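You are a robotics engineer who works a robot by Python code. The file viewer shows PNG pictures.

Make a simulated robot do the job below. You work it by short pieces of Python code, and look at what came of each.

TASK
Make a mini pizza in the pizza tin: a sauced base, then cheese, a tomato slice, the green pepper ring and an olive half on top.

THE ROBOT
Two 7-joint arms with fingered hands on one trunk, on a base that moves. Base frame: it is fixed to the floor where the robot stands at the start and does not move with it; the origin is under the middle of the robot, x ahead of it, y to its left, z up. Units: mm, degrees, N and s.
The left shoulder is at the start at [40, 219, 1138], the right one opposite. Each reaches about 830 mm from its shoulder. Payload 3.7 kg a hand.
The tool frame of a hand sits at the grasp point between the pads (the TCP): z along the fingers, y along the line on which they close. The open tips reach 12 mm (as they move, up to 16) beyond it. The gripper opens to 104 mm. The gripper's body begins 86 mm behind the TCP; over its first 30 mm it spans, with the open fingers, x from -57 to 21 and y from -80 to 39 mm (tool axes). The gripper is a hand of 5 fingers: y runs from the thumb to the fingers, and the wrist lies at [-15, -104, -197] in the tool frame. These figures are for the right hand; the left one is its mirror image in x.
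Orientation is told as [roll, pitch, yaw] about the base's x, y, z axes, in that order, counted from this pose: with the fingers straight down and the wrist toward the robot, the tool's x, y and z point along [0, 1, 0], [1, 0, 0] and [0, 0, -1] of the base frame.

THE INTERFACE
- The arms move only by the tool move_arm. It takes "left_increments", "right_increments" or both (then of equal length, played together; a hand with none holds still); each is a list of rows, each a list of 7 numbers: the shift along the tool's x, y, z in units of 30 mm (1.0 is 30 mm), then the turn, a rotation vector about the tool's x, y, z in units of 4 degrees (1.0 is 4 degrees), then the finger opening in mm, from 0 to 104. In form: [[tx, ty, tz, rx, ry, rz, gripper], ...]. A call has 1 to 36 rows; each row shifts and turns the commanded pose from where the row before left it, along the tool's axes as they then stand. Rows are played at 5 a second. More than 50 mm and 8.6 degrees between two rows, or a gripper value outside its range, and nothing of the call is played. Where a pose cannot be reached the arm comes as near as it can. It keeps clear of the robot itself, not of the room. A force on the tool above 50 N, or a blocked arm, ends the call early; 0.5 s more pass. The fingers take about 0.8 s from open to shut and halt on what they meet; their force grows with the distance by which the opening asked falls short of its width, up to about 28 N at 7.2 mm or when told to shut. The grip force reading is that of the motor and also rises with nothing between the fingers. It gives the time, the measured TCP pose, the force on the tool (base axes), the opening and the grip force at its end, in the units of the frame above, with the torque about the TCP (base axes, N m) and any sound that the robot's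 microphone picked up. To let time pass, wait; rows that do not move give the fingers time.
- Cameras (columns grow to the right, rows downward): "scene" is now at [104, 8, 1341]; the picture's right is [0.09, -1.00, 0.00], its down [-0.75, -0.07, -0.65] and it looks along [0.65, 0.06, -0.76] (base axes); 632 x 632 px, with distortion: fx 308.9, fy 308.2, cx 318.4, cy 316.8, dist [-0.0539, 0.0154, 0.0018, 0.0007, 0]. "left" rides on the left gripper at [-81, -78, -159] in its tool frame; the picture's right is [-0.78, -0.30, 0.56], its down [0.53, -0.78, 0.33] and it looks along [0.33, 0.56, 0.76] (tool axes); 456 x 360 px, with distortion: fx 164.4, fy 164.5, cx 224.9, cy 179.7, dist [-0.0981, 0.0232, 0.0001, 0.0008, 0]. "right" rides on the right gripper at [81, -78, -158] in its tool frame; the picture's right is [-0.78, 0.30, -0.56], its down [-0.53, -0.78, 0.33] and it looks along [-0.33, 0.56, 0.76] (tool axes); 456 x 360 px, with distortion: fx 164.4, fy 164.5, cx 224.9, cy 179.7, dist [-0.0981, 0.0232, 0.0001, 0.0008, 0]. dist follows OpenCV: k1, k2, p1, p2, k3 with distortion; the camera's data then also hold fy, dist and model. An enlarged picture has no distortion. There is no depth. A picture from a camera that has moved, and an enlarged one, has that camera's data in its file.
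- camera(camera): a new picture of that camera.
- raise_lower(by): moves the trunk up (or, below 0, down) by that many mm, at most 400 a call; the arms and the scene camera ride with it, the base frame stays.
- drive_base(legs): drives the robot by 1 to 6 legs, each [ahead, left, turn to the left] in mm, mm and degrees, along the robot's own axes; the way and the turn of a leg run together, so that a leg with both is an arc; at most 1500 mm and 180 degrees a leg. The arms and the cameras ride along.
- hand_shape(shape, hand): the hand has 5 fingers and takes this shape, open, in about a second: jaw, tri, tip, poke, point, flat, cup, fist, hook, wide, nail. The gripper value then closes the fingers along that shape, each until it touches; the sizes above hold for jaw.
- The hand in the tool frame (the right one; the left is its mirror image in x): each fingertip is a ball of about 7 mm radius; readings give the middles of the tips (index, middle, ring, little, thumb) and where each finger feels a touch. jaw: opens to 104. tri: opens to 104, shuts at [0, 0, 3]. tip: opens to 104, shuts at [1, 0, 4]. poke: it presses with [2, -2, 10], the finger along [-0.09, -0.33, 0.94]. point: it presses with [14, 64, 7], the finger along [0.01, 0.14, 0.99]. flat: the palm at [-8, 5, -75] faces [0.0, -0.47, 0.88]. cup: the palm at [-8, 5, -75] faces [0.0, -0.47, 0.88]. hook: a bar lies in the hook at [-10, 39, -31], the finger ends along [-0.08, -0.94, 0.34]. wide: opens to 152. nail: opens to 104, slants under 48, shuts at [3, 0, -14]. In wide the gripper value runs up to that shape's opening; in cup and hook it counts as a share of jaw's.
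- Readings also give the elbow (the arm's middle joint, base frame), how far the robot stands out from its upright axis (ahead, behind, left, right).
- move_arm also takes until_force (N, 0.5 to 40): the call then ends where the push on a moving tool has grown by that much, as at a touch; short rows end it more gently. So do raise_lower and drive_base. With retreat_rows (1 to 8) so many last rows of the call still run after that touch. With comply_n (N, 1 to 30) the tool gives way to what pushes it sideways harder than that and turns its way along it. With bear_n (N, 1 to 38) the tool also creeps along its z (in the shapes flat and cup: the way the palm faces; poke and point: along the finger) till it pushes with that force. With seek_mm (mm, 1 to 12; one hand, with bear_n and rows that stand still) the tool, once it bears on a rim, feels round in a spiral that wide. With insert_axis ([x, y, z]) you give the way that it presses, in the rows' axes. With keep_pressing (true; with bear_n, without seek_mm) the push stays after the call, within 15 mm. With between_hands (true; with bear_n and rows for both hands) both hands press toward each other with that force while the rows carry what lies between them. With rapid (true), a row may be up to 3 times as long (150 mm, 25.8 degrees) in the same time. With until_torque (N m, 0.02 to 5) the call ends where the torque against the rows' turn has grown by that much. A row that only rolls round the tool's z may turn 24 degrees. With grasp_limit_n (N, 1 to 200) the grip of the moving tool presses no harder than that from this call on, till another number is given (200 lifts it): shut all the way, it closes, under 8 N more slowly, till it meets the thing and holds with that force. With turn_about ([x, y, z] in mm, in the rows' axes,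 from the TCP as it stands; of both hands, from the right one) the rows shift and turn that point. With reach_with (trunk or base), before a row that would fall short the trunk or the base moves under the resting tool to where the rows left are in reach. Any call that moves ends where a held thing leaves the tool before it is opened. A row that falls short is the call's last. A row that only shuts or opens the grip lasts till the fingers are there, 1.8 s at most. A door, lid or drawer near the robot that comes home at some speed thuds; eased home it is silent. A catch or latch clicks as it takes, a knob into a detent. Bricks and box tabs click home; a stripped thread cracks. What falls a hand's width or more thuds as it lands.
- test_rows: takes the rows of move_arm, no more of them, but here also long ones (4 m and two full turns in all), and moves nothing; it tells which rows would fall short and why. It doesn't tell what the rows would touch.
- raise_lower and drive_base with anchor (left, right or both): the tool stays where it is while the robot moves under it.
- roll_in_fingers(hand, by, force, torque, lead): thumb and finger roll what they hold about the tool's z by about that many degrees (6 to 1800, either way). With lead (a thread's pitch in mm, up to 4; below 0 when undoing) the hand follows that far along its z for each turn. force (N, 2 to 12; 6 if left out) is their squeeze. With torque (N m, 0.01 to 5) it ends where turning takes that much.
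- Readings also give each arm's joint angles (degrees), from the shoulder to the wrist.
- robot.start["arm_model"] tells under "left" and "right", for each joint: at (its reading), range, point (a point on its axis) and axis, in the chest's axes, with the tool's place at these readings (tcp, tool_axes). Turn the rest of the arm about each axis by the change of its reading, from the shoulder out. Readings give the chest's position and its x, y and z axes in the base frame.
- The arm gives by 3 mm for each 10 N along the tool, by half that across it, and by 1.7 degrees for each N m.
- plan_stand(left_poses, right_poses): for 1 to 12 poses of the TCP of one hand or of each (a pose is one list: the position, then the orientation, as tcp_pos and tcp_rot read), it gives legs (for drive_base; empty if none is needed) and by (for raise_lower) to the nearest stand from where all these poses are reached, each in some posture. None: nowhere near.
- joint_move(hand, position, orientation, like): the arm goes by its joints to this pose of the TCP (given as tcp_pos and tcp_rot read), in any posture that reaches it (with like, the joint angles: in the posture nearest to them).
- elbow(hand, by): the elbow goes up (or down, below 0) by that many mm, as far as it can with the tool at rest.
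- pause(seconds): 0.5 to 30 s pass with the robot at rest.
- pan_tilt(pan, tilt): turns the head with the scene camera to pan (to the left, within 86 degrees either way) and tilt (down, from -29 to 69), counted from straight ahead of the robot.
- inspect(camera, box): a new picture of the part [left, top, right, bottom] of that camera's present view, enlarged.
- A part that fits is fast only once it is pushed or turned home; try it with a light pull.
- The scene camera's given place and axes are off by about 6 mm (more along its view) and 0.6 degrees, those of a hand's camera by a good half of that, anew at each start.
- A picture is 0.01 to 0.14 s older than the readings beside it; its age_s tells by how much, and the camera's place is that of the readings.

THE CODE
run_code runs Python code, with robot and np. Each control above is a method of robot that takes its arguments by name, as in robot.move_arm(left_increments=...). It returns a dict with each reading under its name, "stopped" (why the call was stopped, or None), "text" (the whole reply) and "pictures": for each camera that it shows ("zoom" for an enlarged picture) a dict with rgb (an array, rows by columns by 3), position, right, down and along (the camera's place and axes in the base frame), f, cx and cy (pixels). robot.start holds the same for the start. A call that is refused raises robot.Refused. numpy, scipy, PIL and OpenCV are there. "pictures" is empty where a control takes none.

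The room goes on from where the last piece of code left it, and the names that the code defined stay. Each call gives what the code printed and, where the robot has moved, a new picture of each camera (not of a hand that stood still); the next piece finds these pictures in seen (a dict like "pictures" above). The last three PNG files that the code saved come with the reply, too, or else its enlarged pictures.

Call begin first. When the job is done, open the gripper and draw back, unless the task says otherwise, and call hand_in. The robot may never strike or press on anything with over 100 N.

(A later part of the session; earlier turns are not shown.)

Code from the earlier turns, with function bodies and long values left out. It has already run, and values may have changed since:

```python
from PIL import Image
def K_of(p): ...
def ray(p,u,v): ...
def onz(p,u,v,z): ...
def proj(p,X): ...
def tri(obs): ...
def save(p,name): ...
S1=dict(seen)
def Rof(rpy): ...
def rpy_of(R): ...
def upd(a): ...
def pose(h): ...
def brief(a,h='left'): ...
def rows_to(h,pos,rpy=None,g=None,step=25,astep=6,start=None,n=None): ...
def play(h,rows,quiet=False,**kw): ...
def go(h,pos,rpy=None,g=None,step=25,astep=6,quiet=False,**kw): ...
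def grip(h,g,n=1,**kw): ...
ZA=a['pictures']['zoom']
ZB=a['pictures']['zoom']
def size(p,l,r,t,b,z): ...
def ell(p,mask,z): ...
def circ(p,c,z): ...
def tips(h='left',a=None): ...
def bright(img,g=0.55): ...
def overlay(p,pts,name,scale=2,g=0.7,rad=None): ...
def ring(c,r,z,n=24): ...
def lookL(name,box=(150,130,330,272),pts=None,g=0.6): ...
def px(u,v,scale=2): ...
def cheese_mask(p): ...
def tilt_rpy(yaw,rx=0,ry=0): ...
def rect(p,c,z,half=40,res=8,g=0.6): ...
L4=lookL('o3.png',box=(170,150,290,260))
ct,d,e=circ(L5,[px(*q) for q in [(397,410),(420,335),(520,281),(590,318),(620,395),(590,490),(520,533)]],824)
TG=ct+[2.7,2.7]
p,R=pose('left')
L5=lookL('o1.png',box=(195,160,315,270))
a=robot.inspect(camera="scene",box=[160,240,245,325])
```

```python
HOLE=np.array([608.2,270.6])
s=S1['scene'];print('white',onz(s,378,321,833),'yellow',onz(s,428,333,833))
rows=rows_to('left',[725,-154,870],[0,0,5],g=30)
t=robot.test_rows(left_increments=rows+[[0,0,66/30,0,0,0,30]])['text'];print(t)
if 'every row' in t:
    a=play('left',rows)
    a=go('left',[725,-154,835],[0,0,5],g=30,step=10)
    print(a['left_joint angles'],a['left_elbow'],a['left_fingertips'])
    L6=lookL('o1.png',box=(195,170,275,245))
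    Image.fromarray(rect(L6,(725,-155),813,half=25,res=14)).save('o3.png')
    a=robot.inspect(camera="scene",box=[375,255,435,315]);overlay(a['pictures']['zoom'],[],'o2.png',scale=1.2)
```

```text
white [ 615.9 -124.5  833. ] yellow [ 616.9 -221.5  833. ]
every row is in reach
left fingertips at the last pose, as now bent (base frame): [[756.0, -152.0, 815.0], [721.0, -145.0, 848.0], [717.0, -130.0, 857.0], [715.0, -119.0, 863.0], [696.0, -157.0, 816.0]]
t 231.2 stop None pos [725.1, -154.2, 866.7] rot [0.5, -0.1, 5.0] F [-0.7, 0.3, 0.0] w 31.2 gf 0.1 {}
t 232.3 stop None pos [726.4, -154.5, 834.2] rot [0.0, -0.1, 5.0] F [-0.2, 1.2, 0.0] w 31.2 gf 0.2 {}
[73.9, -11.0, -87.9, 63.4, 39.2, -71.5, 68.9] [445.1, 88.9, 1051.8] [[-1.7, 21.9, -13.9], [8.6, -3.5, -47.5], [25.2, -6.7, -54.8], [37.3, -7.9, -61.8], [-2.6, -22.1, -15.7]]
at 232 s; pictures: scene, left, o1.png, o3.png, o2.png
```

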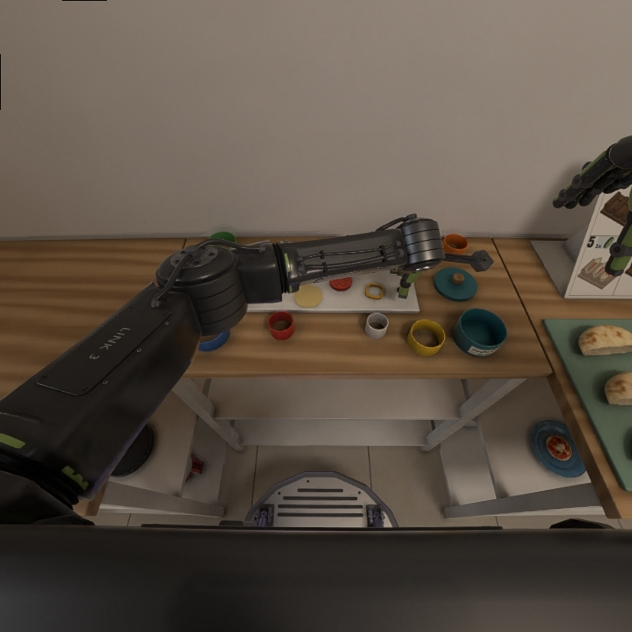

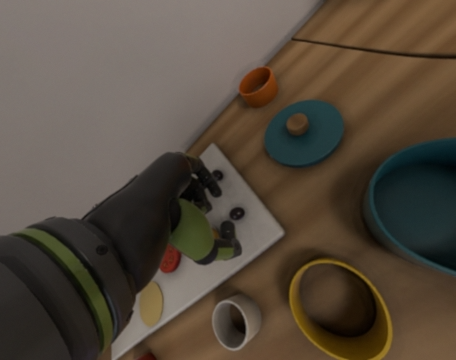

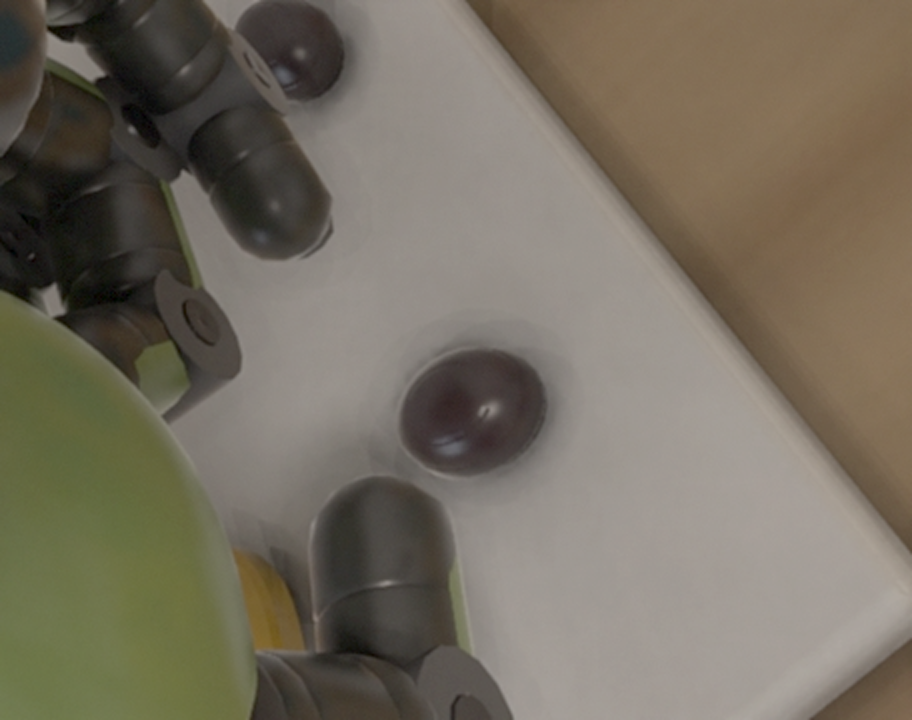

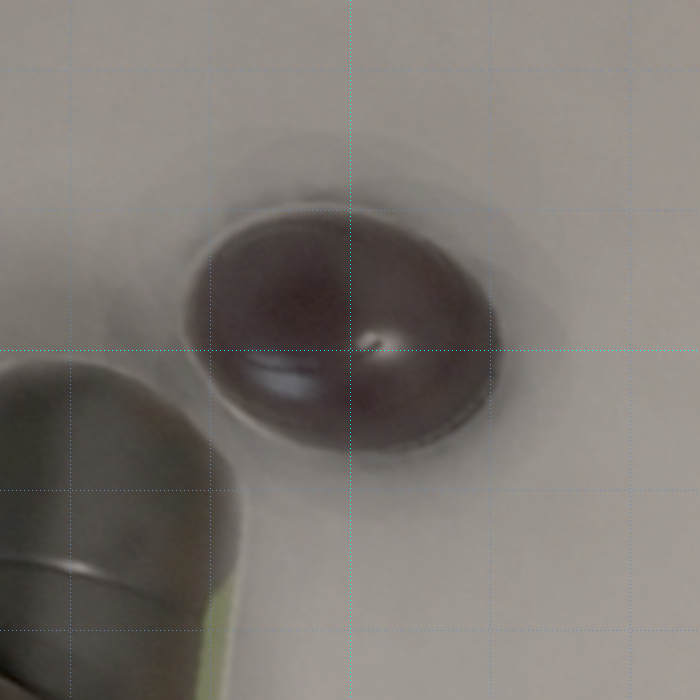

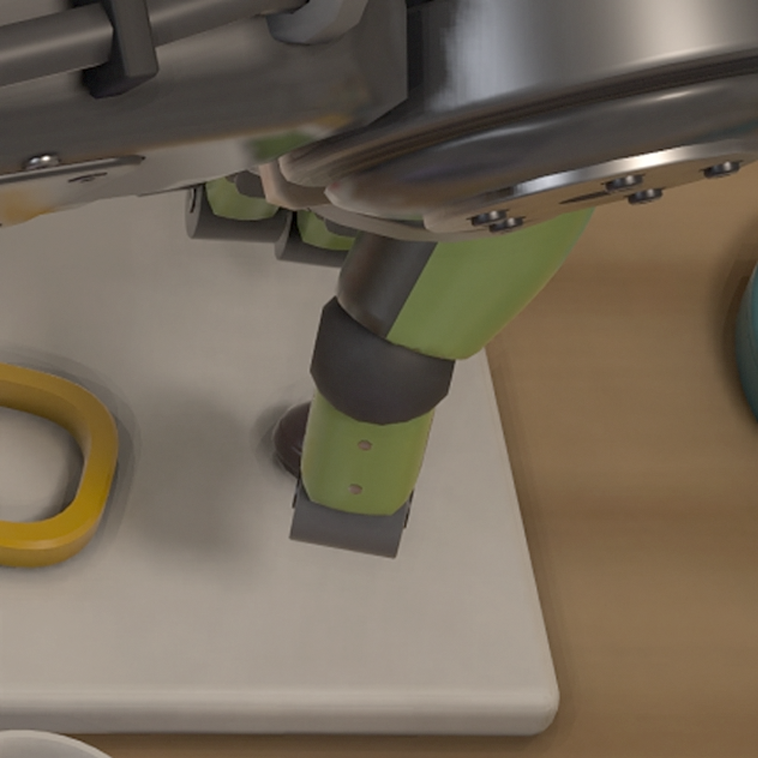

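```python
OO=[0,0,-12]
TG=np.array([726.2,-152.4])
a=go('left',[TG[0],TG[1],822],OO,g=27,step=6,astep=4)
a=go('left',[TG[0],TG[1],813],OO,g=27,step=3,until_force=2)
if not a['stopped']:
    a=go('left',[TG[0],TG[1],800],OO,g=27,step=1.0,until_force=1.5)
print(a['left_fingertips']);print(tips())
L6=lookL('o1.png',box=(185,170,265,245))
Image.fromarray(rect(L6,(725,-155),813,half=25,res=14)).save('o3.png')
a=robot.inspect(camera="scene",box=[375,255,435,315]);overlay(a['pictures']['zoom'],[],'o2.png',scale=1.2)
```

```text
t 233.8 stop None pos [726.1, -153.3, 822.4] rot [-0.3, -0.1, -12.2] F [0.2, 0.4, -0.1] w 26.0 gf 0.1 {}
t 235.0 stop None pos [726.1, -151.2, 814.2] rot [0.5, 0.0, -12.0] F [-0.2, 0.0, -0.4] w 26.0 gf 0.1 {}
t 237.8 stop stopped in row 12 (left hand): the force on the tool changed by as much as was asked; the commanded pose now lies on the row's line, as far along as the tool got pos [726.5, -153.9, 804.8] rot [0.1, -0.2, -12.1] F [0.7, 0.0, 1.3] w 26.0 gf 0.0 {'left_touch': [[-5.6, 16.7, -6.4], None, None, None, None]}
[[-1.2, 20.5, -14.0], [8.6, -3.5, -47.5], [25.2, -6.7, -54.8], [35.7, -8.3, -61.2], [-2.4, -20.8, -15.7]]
[[ 746.2 -159.4  818.9]
 [ 724.7 -144.8  852.3]
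 [ 725.  -127.9  859.6]
 [ 725.6 -117.3  866. ]
 [ 705.6 -151.9  820.4]]
at 238 s; pictures: scene, left, o1.png, o3.png, o2.png
```

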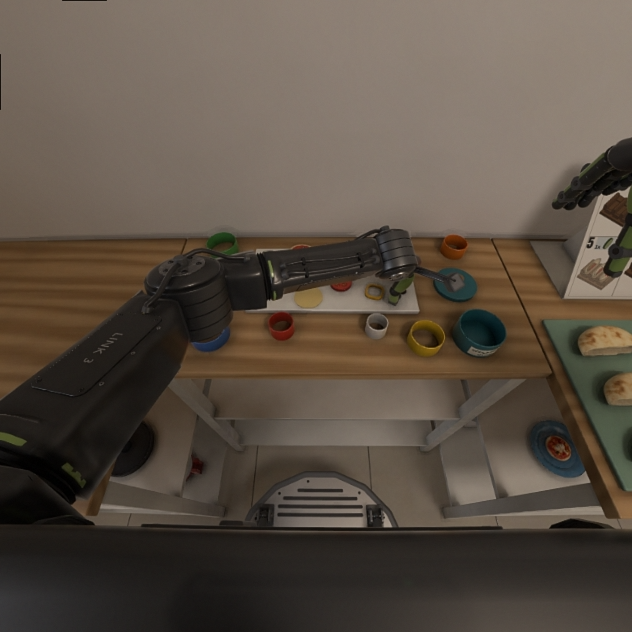

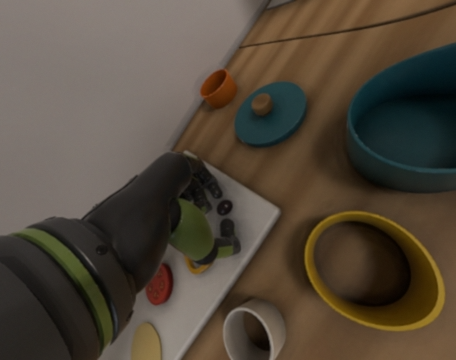

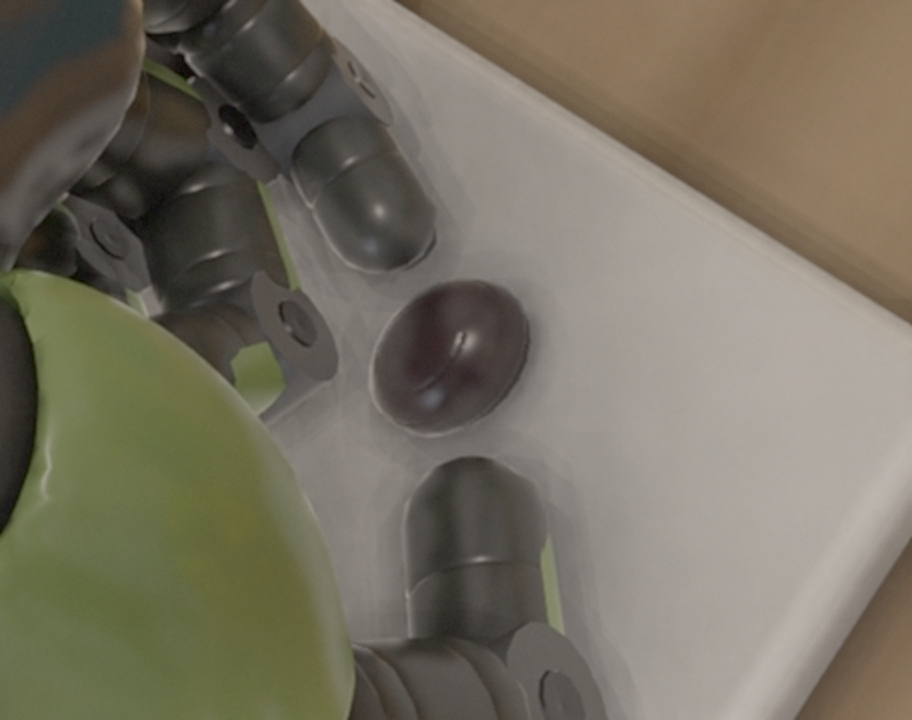

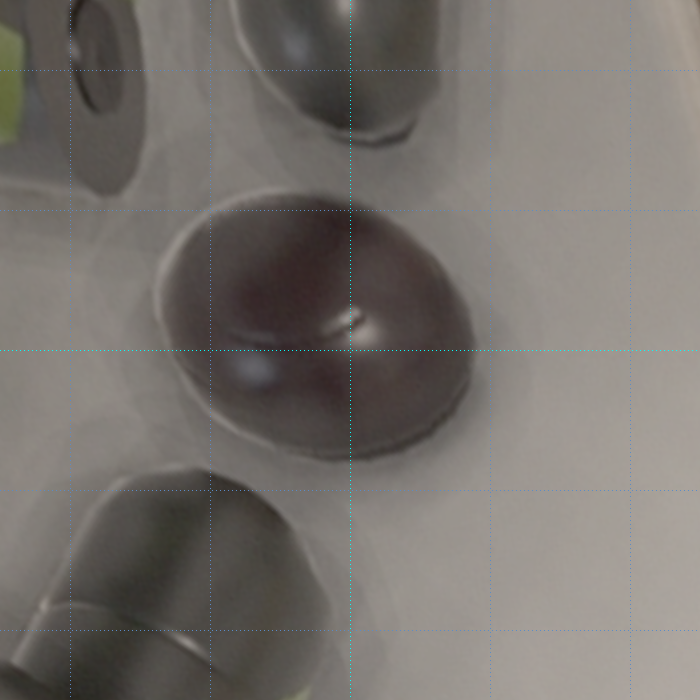

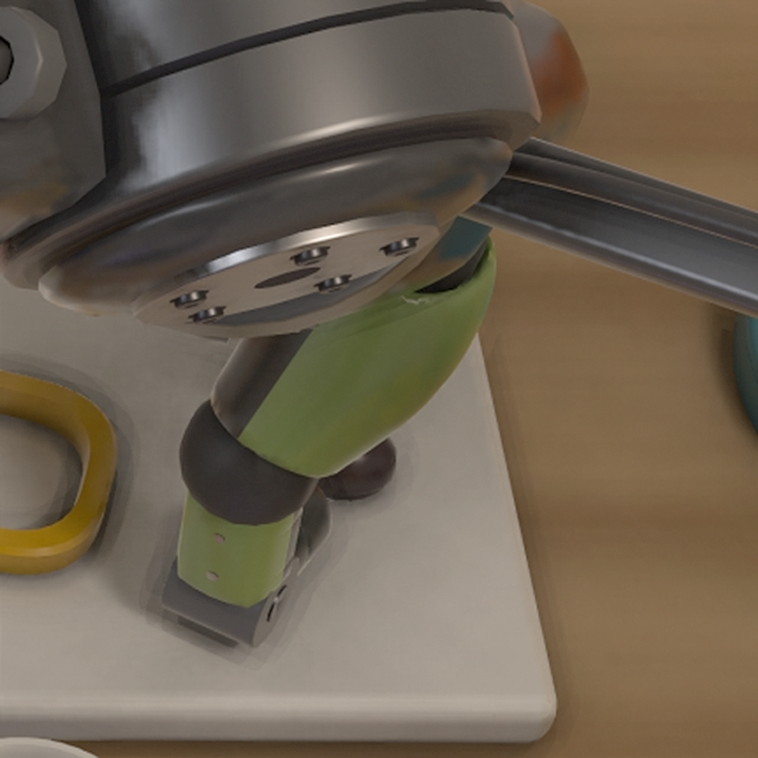

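```python
a=grip('left',27,n=4,bear_n=3)
a=grip('left',0,n=2,bear_n=3,grasp_limit_n=4)
print(a['left_fingertips']);print(tips())
L6=lookL('o3.png',box=(185,170,265,245))
p,R=pose('left');zol=p[2]
a=go('left',p+[0,0,8],step=2)
print(a['left_fingertips'])
L6=lookL('o1.png',box=(185,170,265,245))
a=robot.inspect(camera="scene",box=[375,255,435,315]);overlay(a['pictures']['zoom'],[],'o2.png',scale=1.2)
```

```text
t 239.0 stop None pos [727.0, -152.9, 804.5] rot [0.1, -0.2, -12.1] F [0.1, 0.0, 3.1] w 28.1 gf 0.1 {'left_mean force': [0.01, 0.05, 1.85], 'left_touch': [[-6.2, 16.4, -7.3], None, None, None, [-1.1, -22.7, -6.6]], 'right_mean force': [0.09, -0.34, -0.17]}
t 239.9 stop None pos [727.2, -153.0, 804.3] rot [0.1, -0.2, -12.1] F [1.2, 0.1, 2.0] w 16.7 gf 0.0 {'left_mean force': [0.98, 0.09, 2.87], 'left_touch': [[-7.6, 7.9, -8.2], None, None, None, [-2.0, -17.4, -8.0]], 'right_mean force': [0.15, 0.11, -0.08]}
[[-2.8, 11.9, -13.7], [8.6, -3.5, -47.5], [25.2, -6.7, -54.8], [35.7, -8.3, -61.2], [-2.3, -17.9, -15.2]]
[[ 738.2 -158.2  818. ]
 [ 725.4 -143.9  851.8]
 [ 725.7 -127.   859.1]
 [ 726.3 -116.4  865.5]
 [ 709.2 -151.5  819.4]]
t 241.2 stop None pos [726.0, -152.5, 812.0] rot [0.1, -0.2, -12.1] F [0.4, 0.1, 0.6] w 9.5 gf 3.9 {'left_touch': [[-4.0, 3.4, -12.1], None, None, None, [-3.0, -11.0, -11.8]]}
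[[-3.7, 9.2, -13.4], [9.2, -4.7, -52.9], [24.9, -6.4, -60.8], [35.9, -7.7, -66.3], [-2.7, -16.9, -14.6]]
at 241 s; pictures: scene, left, o3.png, o1.png, o2.png
```

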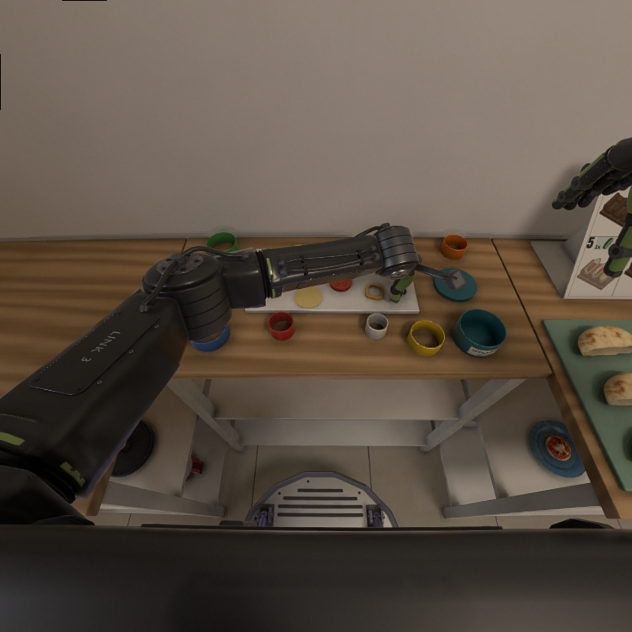

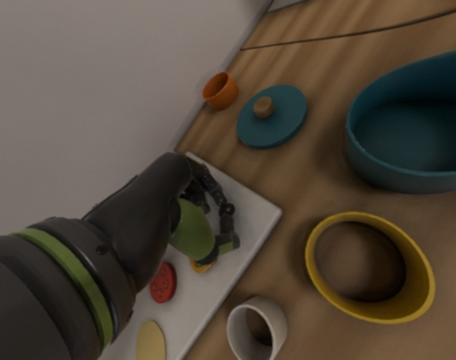

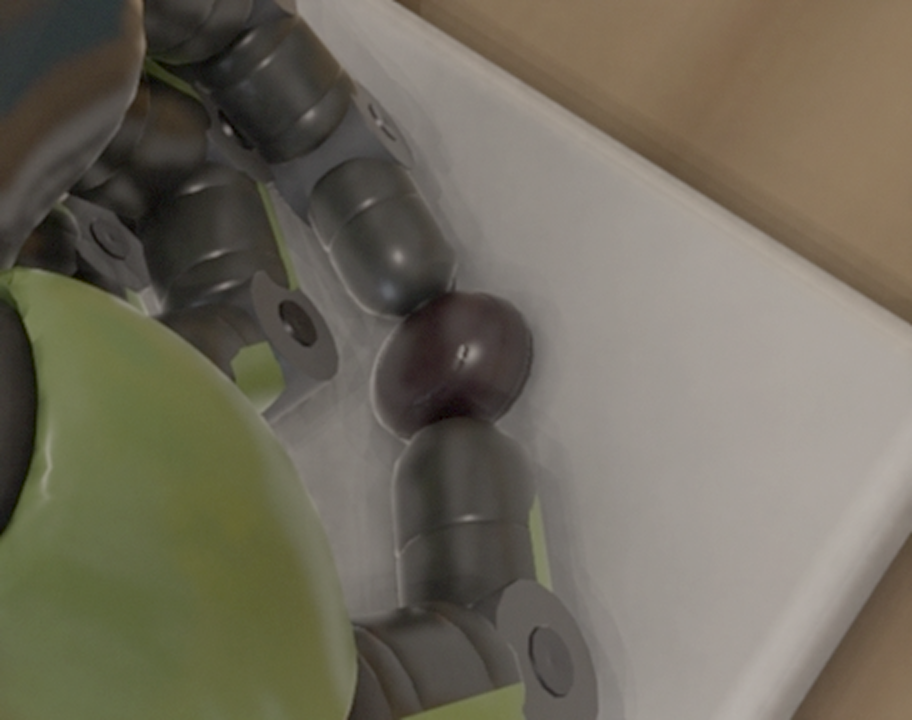

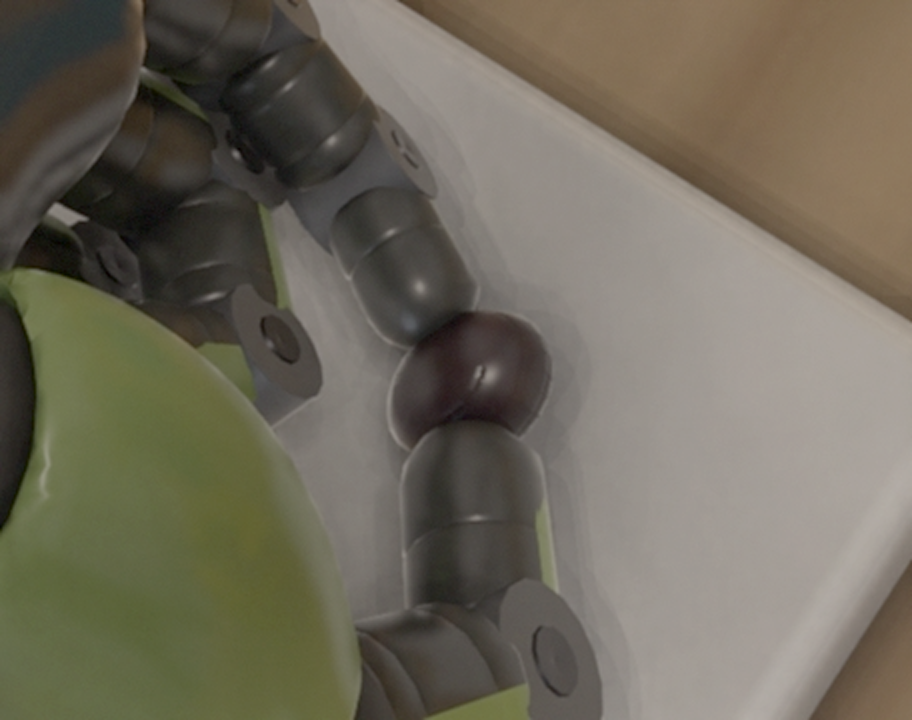

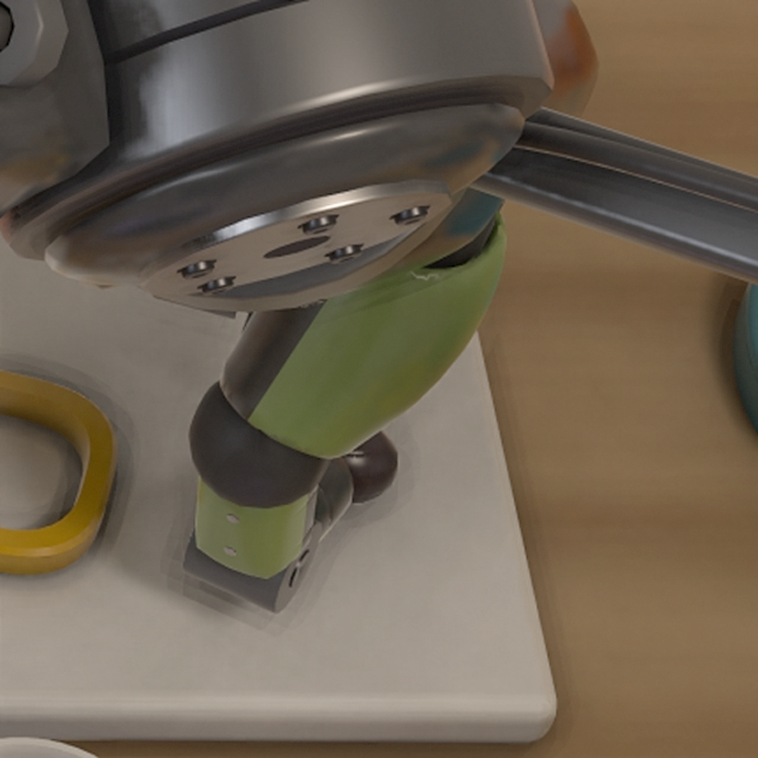

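```python
a=upd(robot.pause(seconds=2));brief(a)
L6=lookL('o3.png',box=(185,170,265,245))
p,R=pose('left')
a=go('left',p+[0,0,8],step=3)
print(a['left_fingertips'])
L6=lookL('o1.png',box=(185,170,265,245))
a=robot.inspect(camera="scene",box=[375,255,435,315]);overlay(a['pictures']['zoom'],[],'o2.png',scale=1.2)
```

```text
t 243.2 stop None pos [726.1, -152.5, 811.9] rot [0.1, -0.2, -12.1] F [-0.2, 0.1, 0.0] w 9.6 gf 4.0 {'left_mean force': [-0.04, -0.05, 0.17], 'left_touch': [[-4.2, 4.4, -12.7], None, None, None, [-3.4, -11.0, -12.7]], 'right_mean force': [0.05, 0.37, -0.04]}
t 244.2 stop None pos [724.7, -152.3, 819.6] rot [0.1, -0.2, -12.1] F [0.2, 0.7, 0.3] w 9.6 gf 4.0 {'left_touch': [[-4.0, 3.6, -12.1], None, None, None, [-3.0, -10.8, -12.5]]}
[[-3.7, 9.2, -13.4], [8.9, -2.7, -54.8], [25.3, -5.8, -62.1], [37.2, -7.2, -67.9], [-2.7, -16.9, -14.6]]
at 244 s; pictures: scene, left, o3.png, o1.png, o2.png
```

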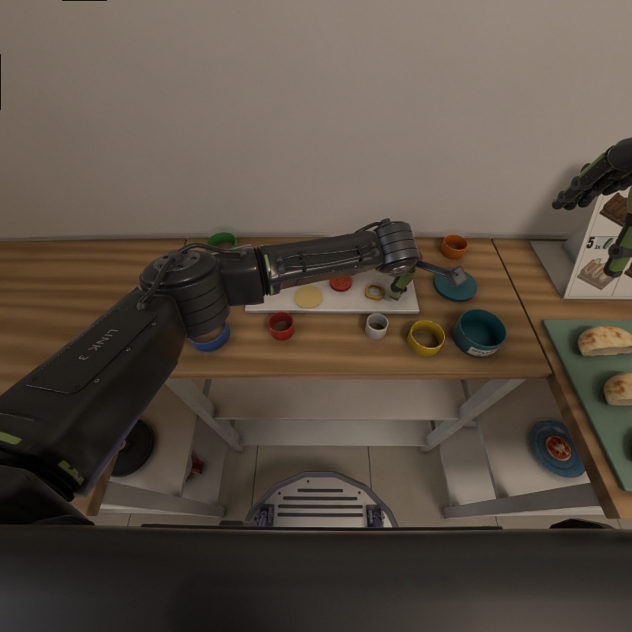

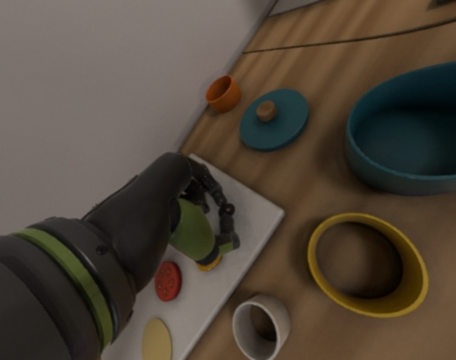

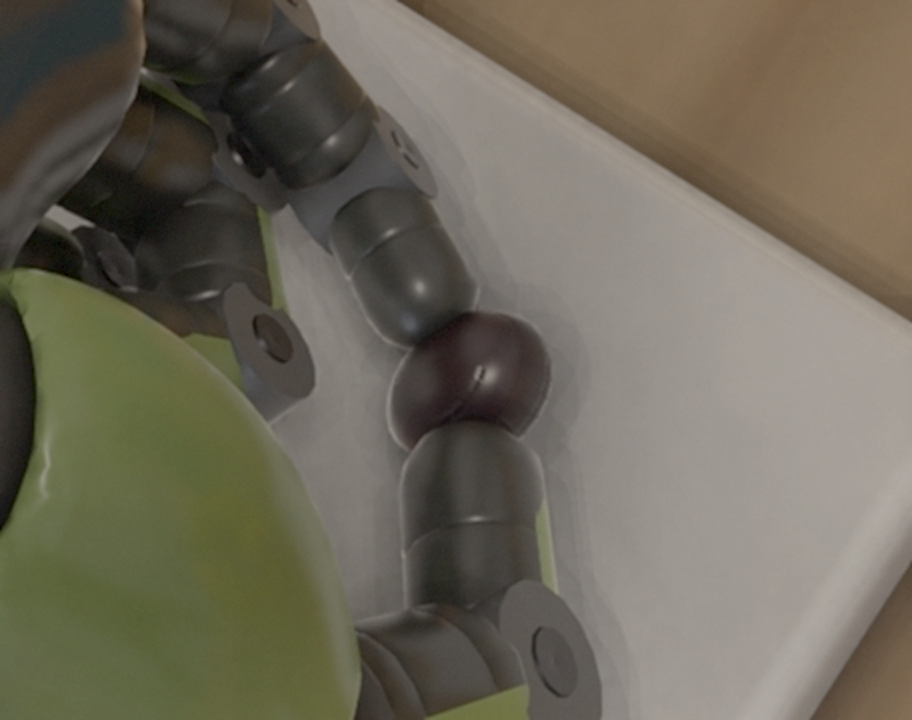

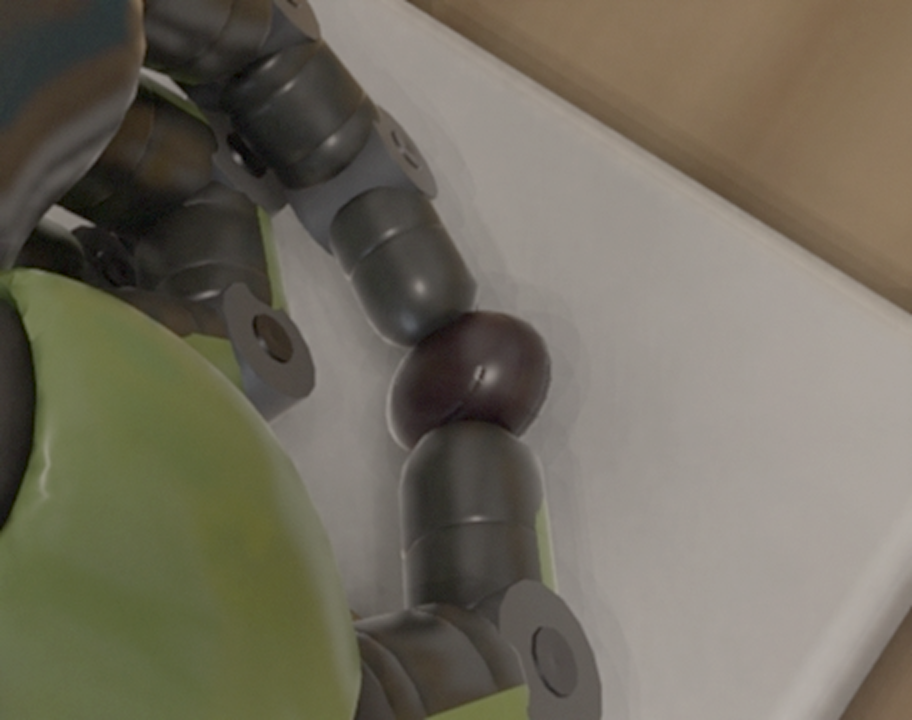

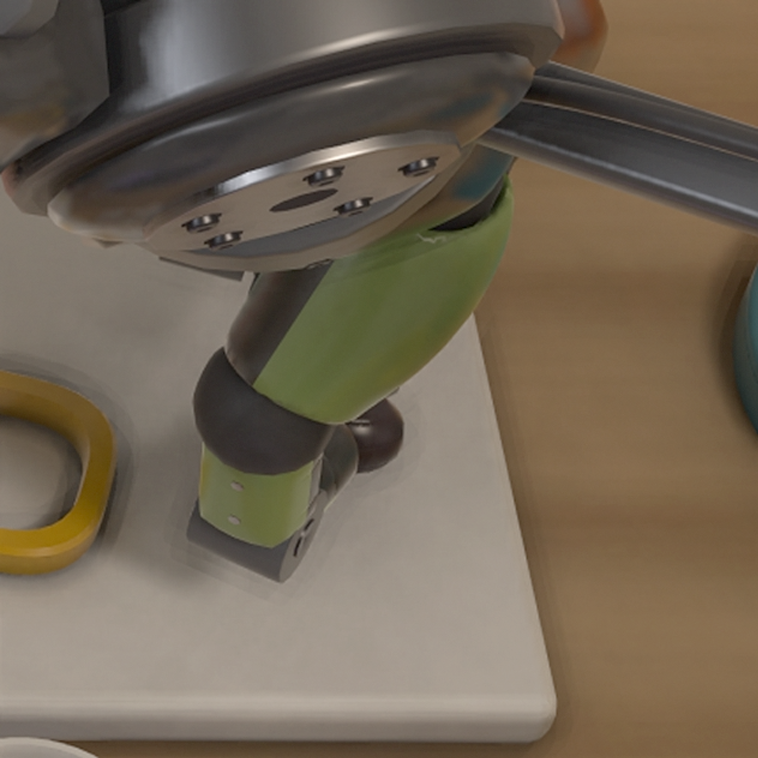

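```python
p,R=pose('left')
a=go('left',[p[0],p[1],838],step=5)
if not a['stopped']:
    a=go('left',[612,274,840],[0,0,0],step=14)
if not a['stopped']:
    a=go('left',[612,274,832],[0,0,0],step=3)
p,R=pose('left')
L7=lookL('o1.png',box=(185,165,285,255))
Image.fromarray(np.hstack([rect(L7,(610,271),830,half=30,res=9),rect(L7,(610,271),p[2]+8.5,half=30,res=9)])).save('o3.png')
a=robot.inspect(camera="scene",box=[160,240,245,325]);overlay(a['pictures']['zoom'],[],'o2.png',scale=1.2)
```

```text
t 245.5 stop None pos [726.0, -152.1, 839.0] rot [-0.2, 0.2, -12.0] F [-0.6, 0.6, -0.1] w 9.6 gf 3.8 {'left_touch': [[-3.7, 5.2, -12.3], None, None, None, [-3.3, -10.3, -12.5]]}
t 252.4 stop None pos [609.3, 276.0, 838.5] rot [0.2, -0.2, -0.1] F [-0.6, 0.8, 0.5] w 9.6 gf 4.5 {'left_touch': [[-4.8, 4.3, -11.9], None, None, None, [-2.6, -10.9, -11.7]]}
t 253.4 stop None pos [613.9, 271.7, 832.3] rot [0.2, -0.2, 0.0] F [0.7, -1.5, 0.1] w 9.6 gf 4.4 {'left_touch': [[-4.5, 3.7, -12.3], None, None, None, [-3.2, -10.8, -12.5]]}
at 253 s; pictures: scene, left, o1.png, o3.png, o2.png
```

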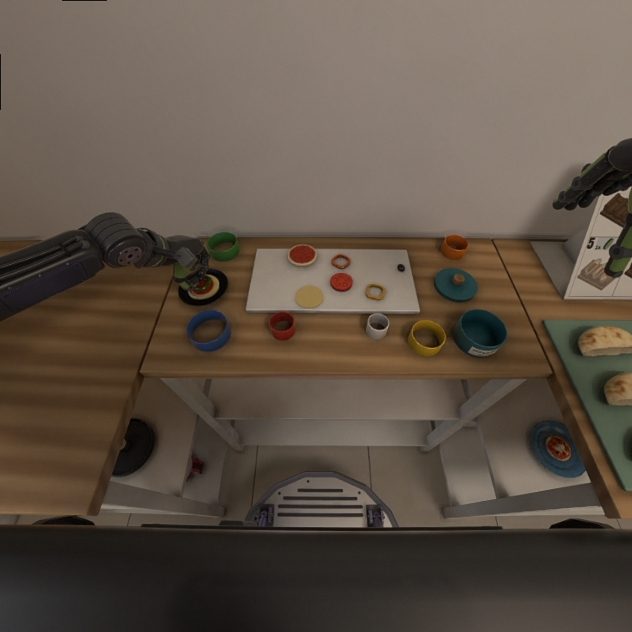

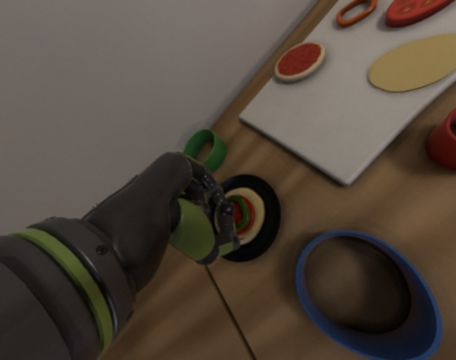

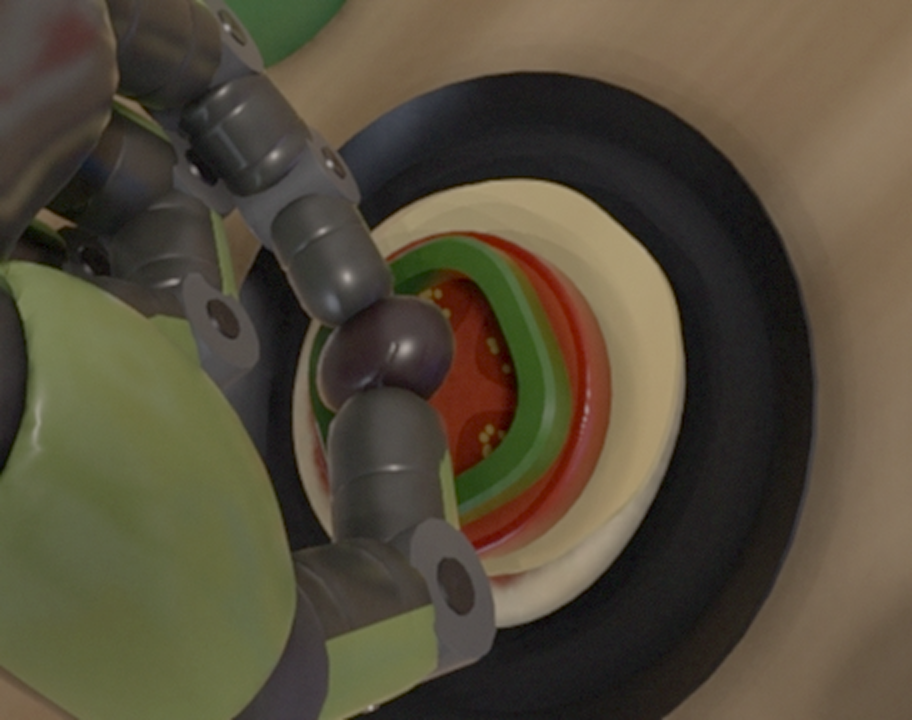

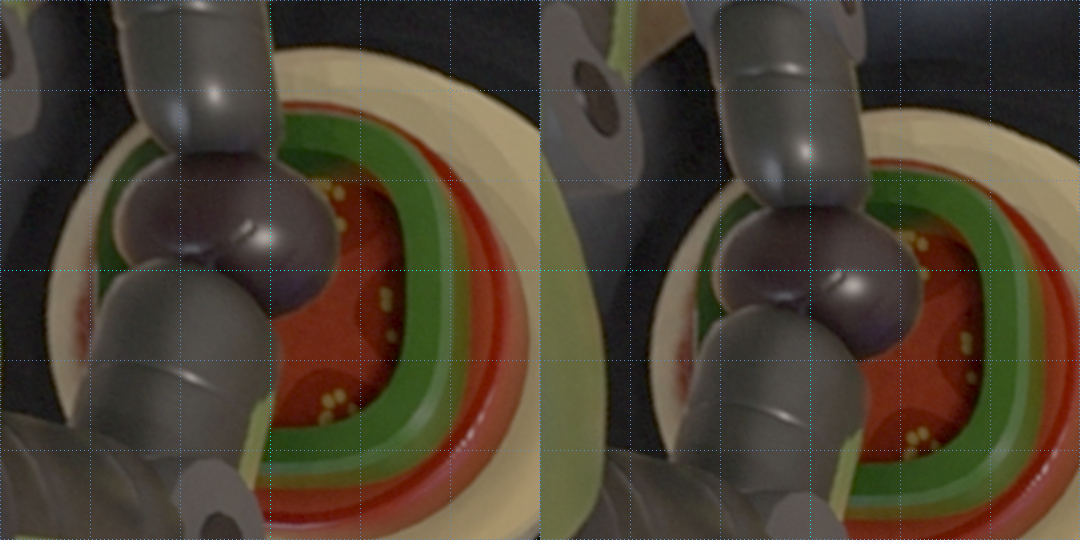

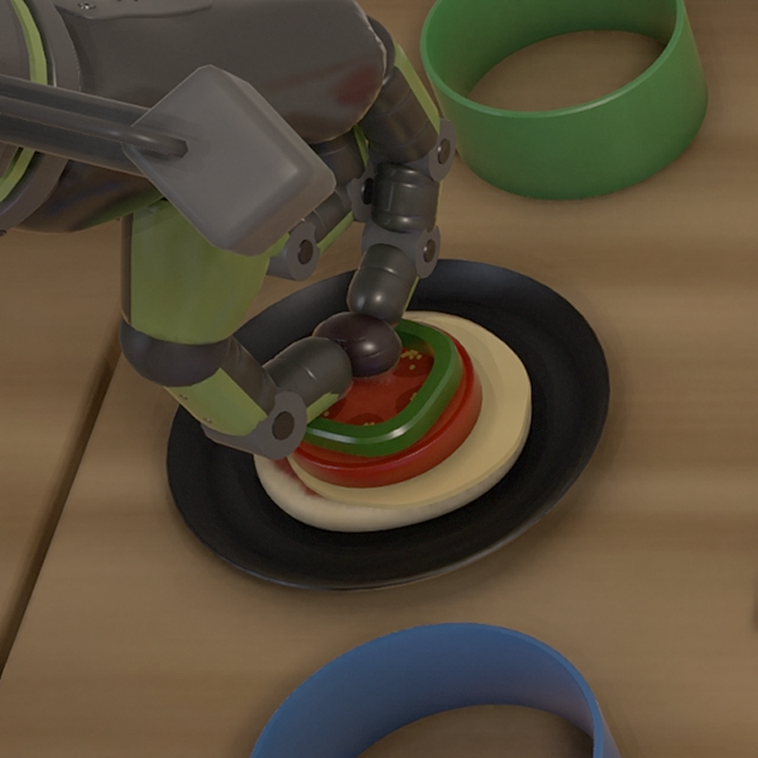

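```python
a=go('left',[613.3,272.7,816],[0,0,0],step=0.8,until_force=1.0)
print(tips())
p,R=pose('left')
L7=lookL('o1.png',box=(185,165,285,255))
a=robot.inspect(camera="scene",box=[170,250,235,315]);overlay(a['pictures']['zoom'],[],'o2.png',scale=1.2)
```

```text
t 256.2 stop stopped in row 12 (left hand): the force on the tool changed by as much as was asked; the commanded pose now lies on the row's line, as far along as the tool got pos [613.0, 271.2, 824.2] rot [0.2, -0.2, 0.0] F [-0.1, 0.0, 1.4] w 9.5 gf 4.2 {'left_touch': [[-3.8, 5.3, -11.0], None, None, None, [-3.1, -11.9, -11.6]]}
[[622.2 267.5 837.6]
 [610.1 279.9 879. ]
 [607.  296.3 886.4]
 [605.6 308.2 892.2]
 [596.  268.4 838.7]]
at 256 s; pictures: scene, left, o1.png, o2.png
```

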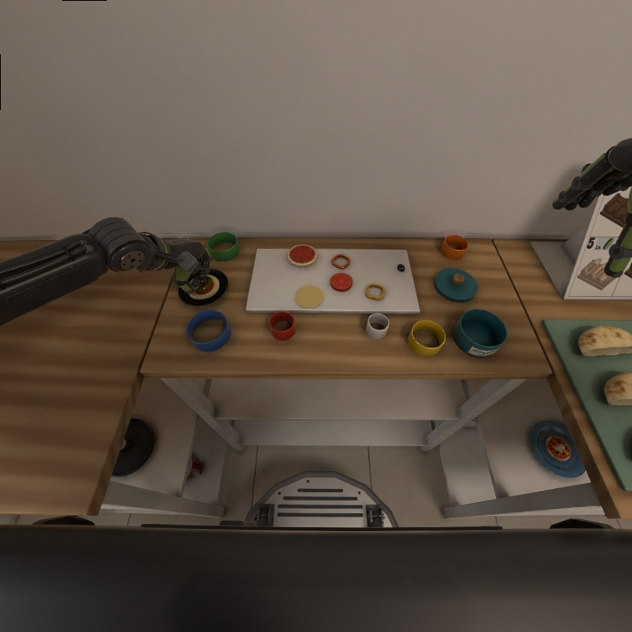

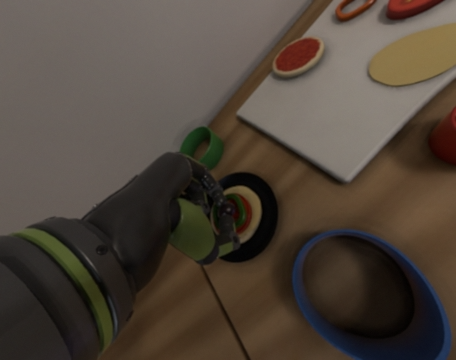

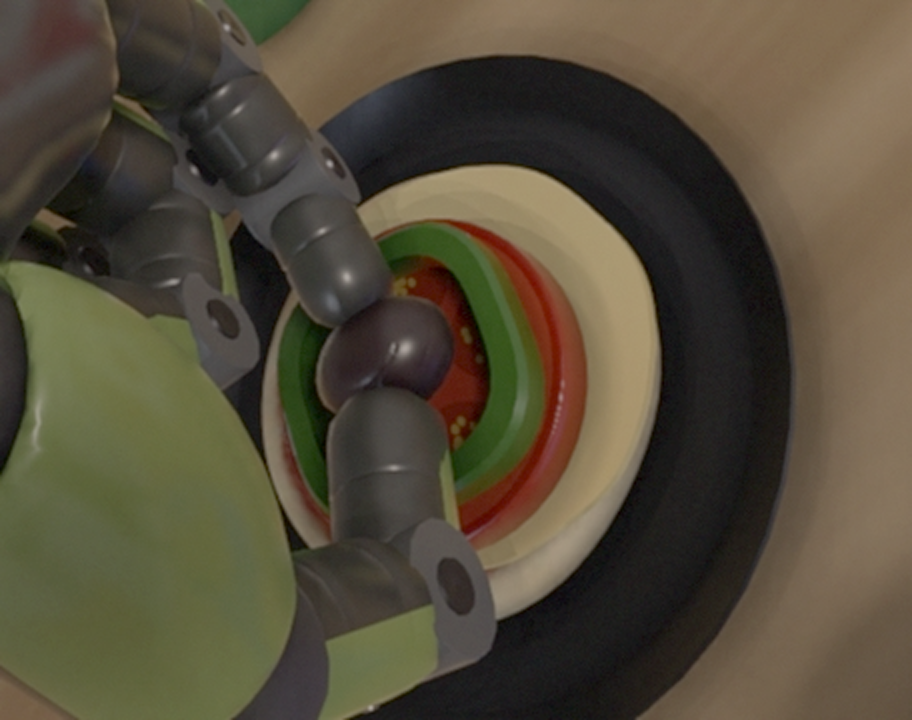

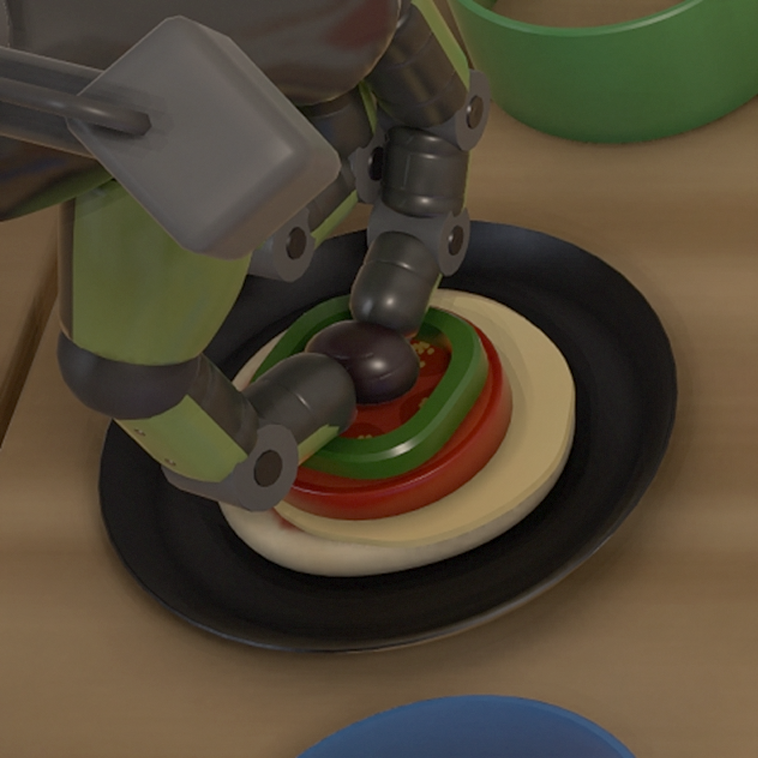

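```python
a=play('left',[[0.5/30,0,-0.5/30,0,0,0,0],[0.5/30,0,-0.5/30,0,0,0,0]])
a=play('left',[[0,0,0,0,0,0,14],[0,0,0,0,0,0,18],[0,0,0,0,0,0,22]])
L7=lookL('o3.png',box=(185,165,285,255))
p,R=pose('left')
a=go('left',p+[0,0,12],step=3,g=22)
a=go('left',p+[0,12,45],step=10,g=60)
L7=lookL('o1.png',box=(200,165,310,265))
a=robot.inspect(camera="scene",box=[170,250,235,315]);overlay(a['pictures']['zoom'],[],'o2.png',scale=1.2)
```

```text
t 256.7 stop None pos [614.9, 272.5, 825.8] rot [-0.1, 0.2, 0.1] F [-0.5, -0.4, 0.6] w 9.5 gf 4.0 {'left_touch': [[-3.9, 3.7, -11.6], None, None, None, [-3.3, -12.0, -12.1]]}
t 258.6 stop None pos [614.9, 272.8, 825.8] rot [0.0, 0.2, 0.2] F [-0.4, -0.1, -0.3] w 21.3 gf 0.1 {'left_mean force': [0.04, 0.04, -0.15], 'right_mean force': [0.14, 0.12, -0.04]}
t 260.3 stop None pos [614.6, 273.2, 836.7] rot [-0.1, 0.2, 0.2] F [0.2, -0.6, 0.2] w 22.2 gf 0.1 {}
t 261.5 stop None pos [614.1, 285.3, 871.6] rot [0.0, 0.2, 0.2] F [-0.1, 0.6, 0.2] w 60.3 gf 0.0 {}
at 262 s; pictures: scene, left, o3.png, o1.png, o2.png
```

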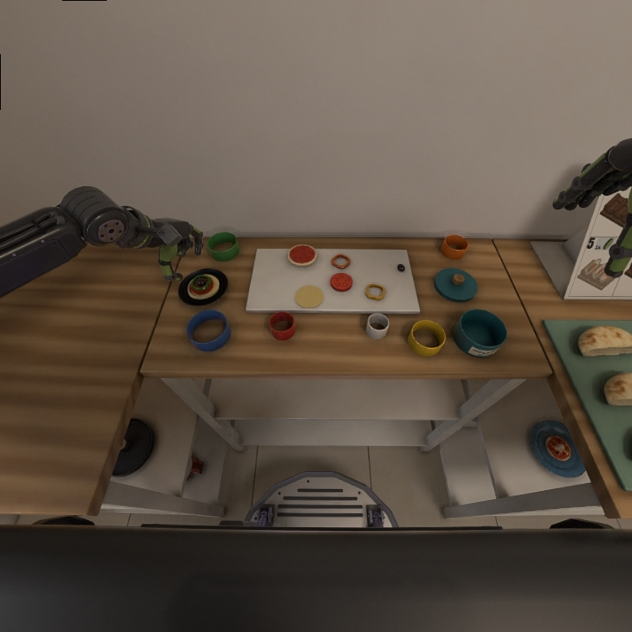

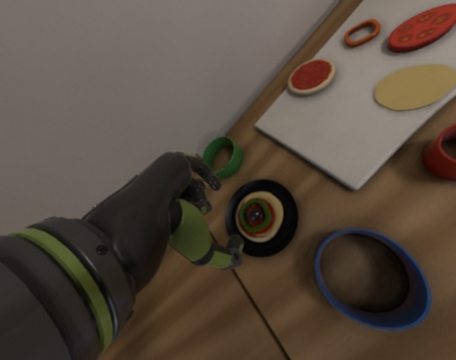

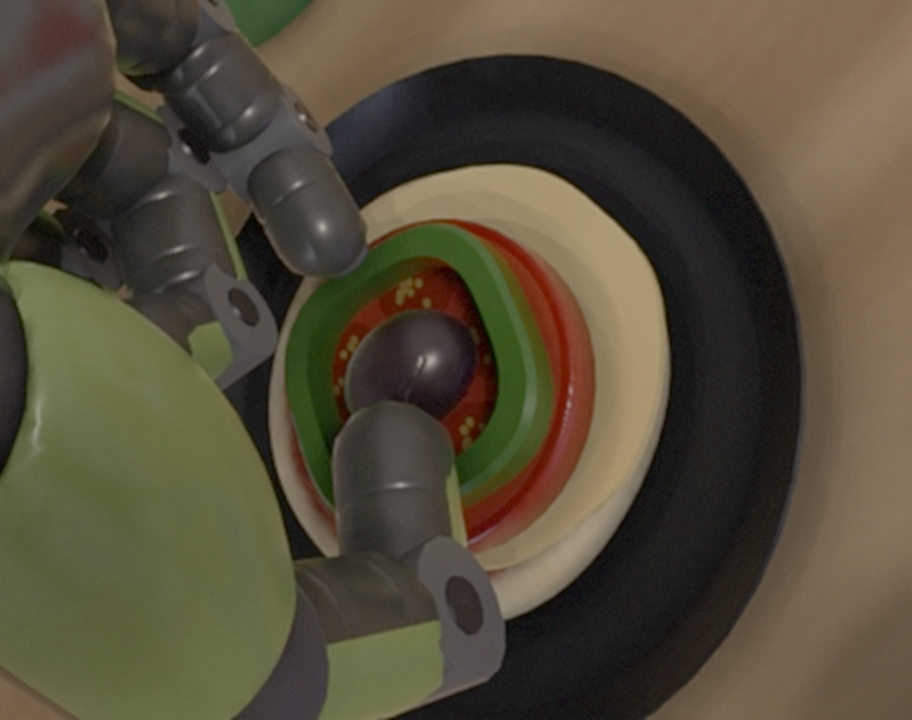

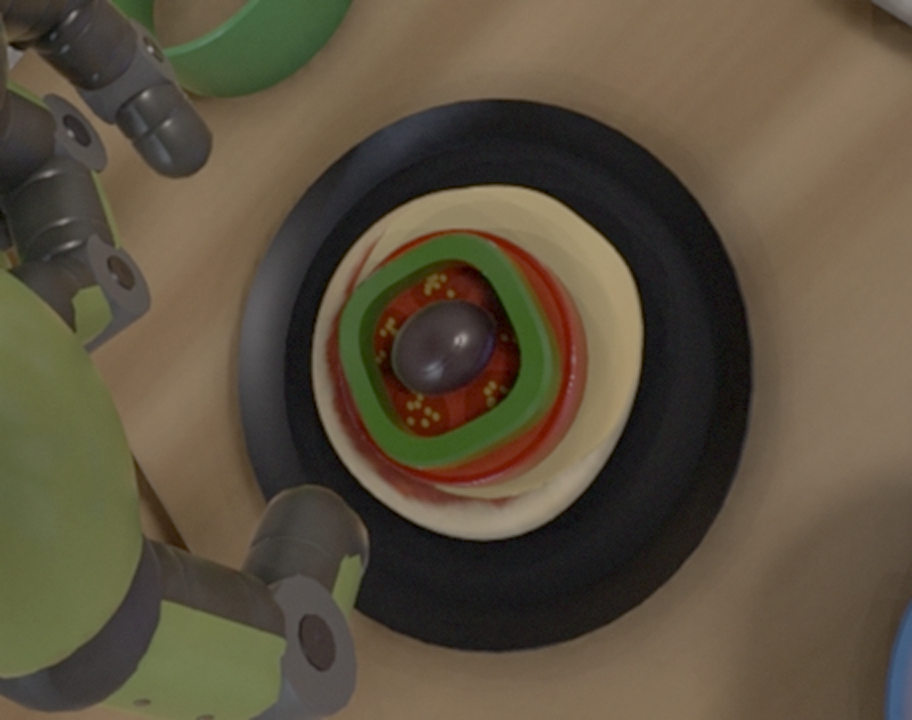

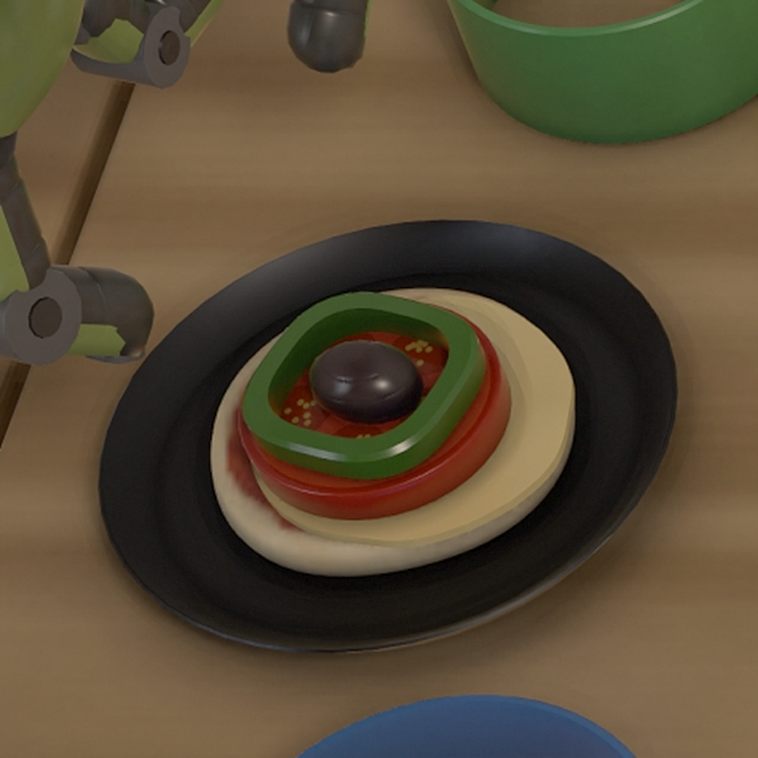

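```python
a=go('left',[600,285,960],[0,0,10],g=90)
a=upd(robot.hand_shape(shape='jaw',hand='left'))
a=go('left',[520,230,1070],[0,0,17],g=104)
a=upd(robot.pause(seconds=3));brief(a)
F1=robot.inspect(camera="scene",box=[240,232,345,337])['pictures']['zoom']
F2=robot.inspect(camera="scene",box=[320,225,425,330])['pictures']['zoom']
Image.fromarray(np.vstack([np.hstack([ZA['rgb'],ZB['rgb']]),np.hstack([F1['rgb'],F2['rgb']])])).save('o1.png')
a=robot.inspect(camera="scene",box=[165,225,275,355]);overlay(a['pictures']['zoom'],[],'o2.png',scale=1.3)
```

```text
t 262.8 stop None pos [599.7, 283.3, 960.0] rot [0.0, -0.3, 10.1] F [-0.1, 0.8, -0.8] w 89.1 gf 0.0 {}
t 265.3 stop None pos [518.8, 231.3, 1070.0] rot [0.1, 0.0, 17.0] F [-0.6, -0.8, -0.6] w 103.6 gf 0.0 {}
t 268.3 stop None pos [520.5, 232.5, 1071.3] rot [0.0, 0.1, 16.9] F [-1.3, -0.6, -0.6] w 103.6 gf 0.1 {'left_mean force': [0.0, 0.06, -0.09], 'right_mean force': [-0.23, -0.01, -0.06]}
at 268 s; pictures: scene, left, o1.png, o2.png
```

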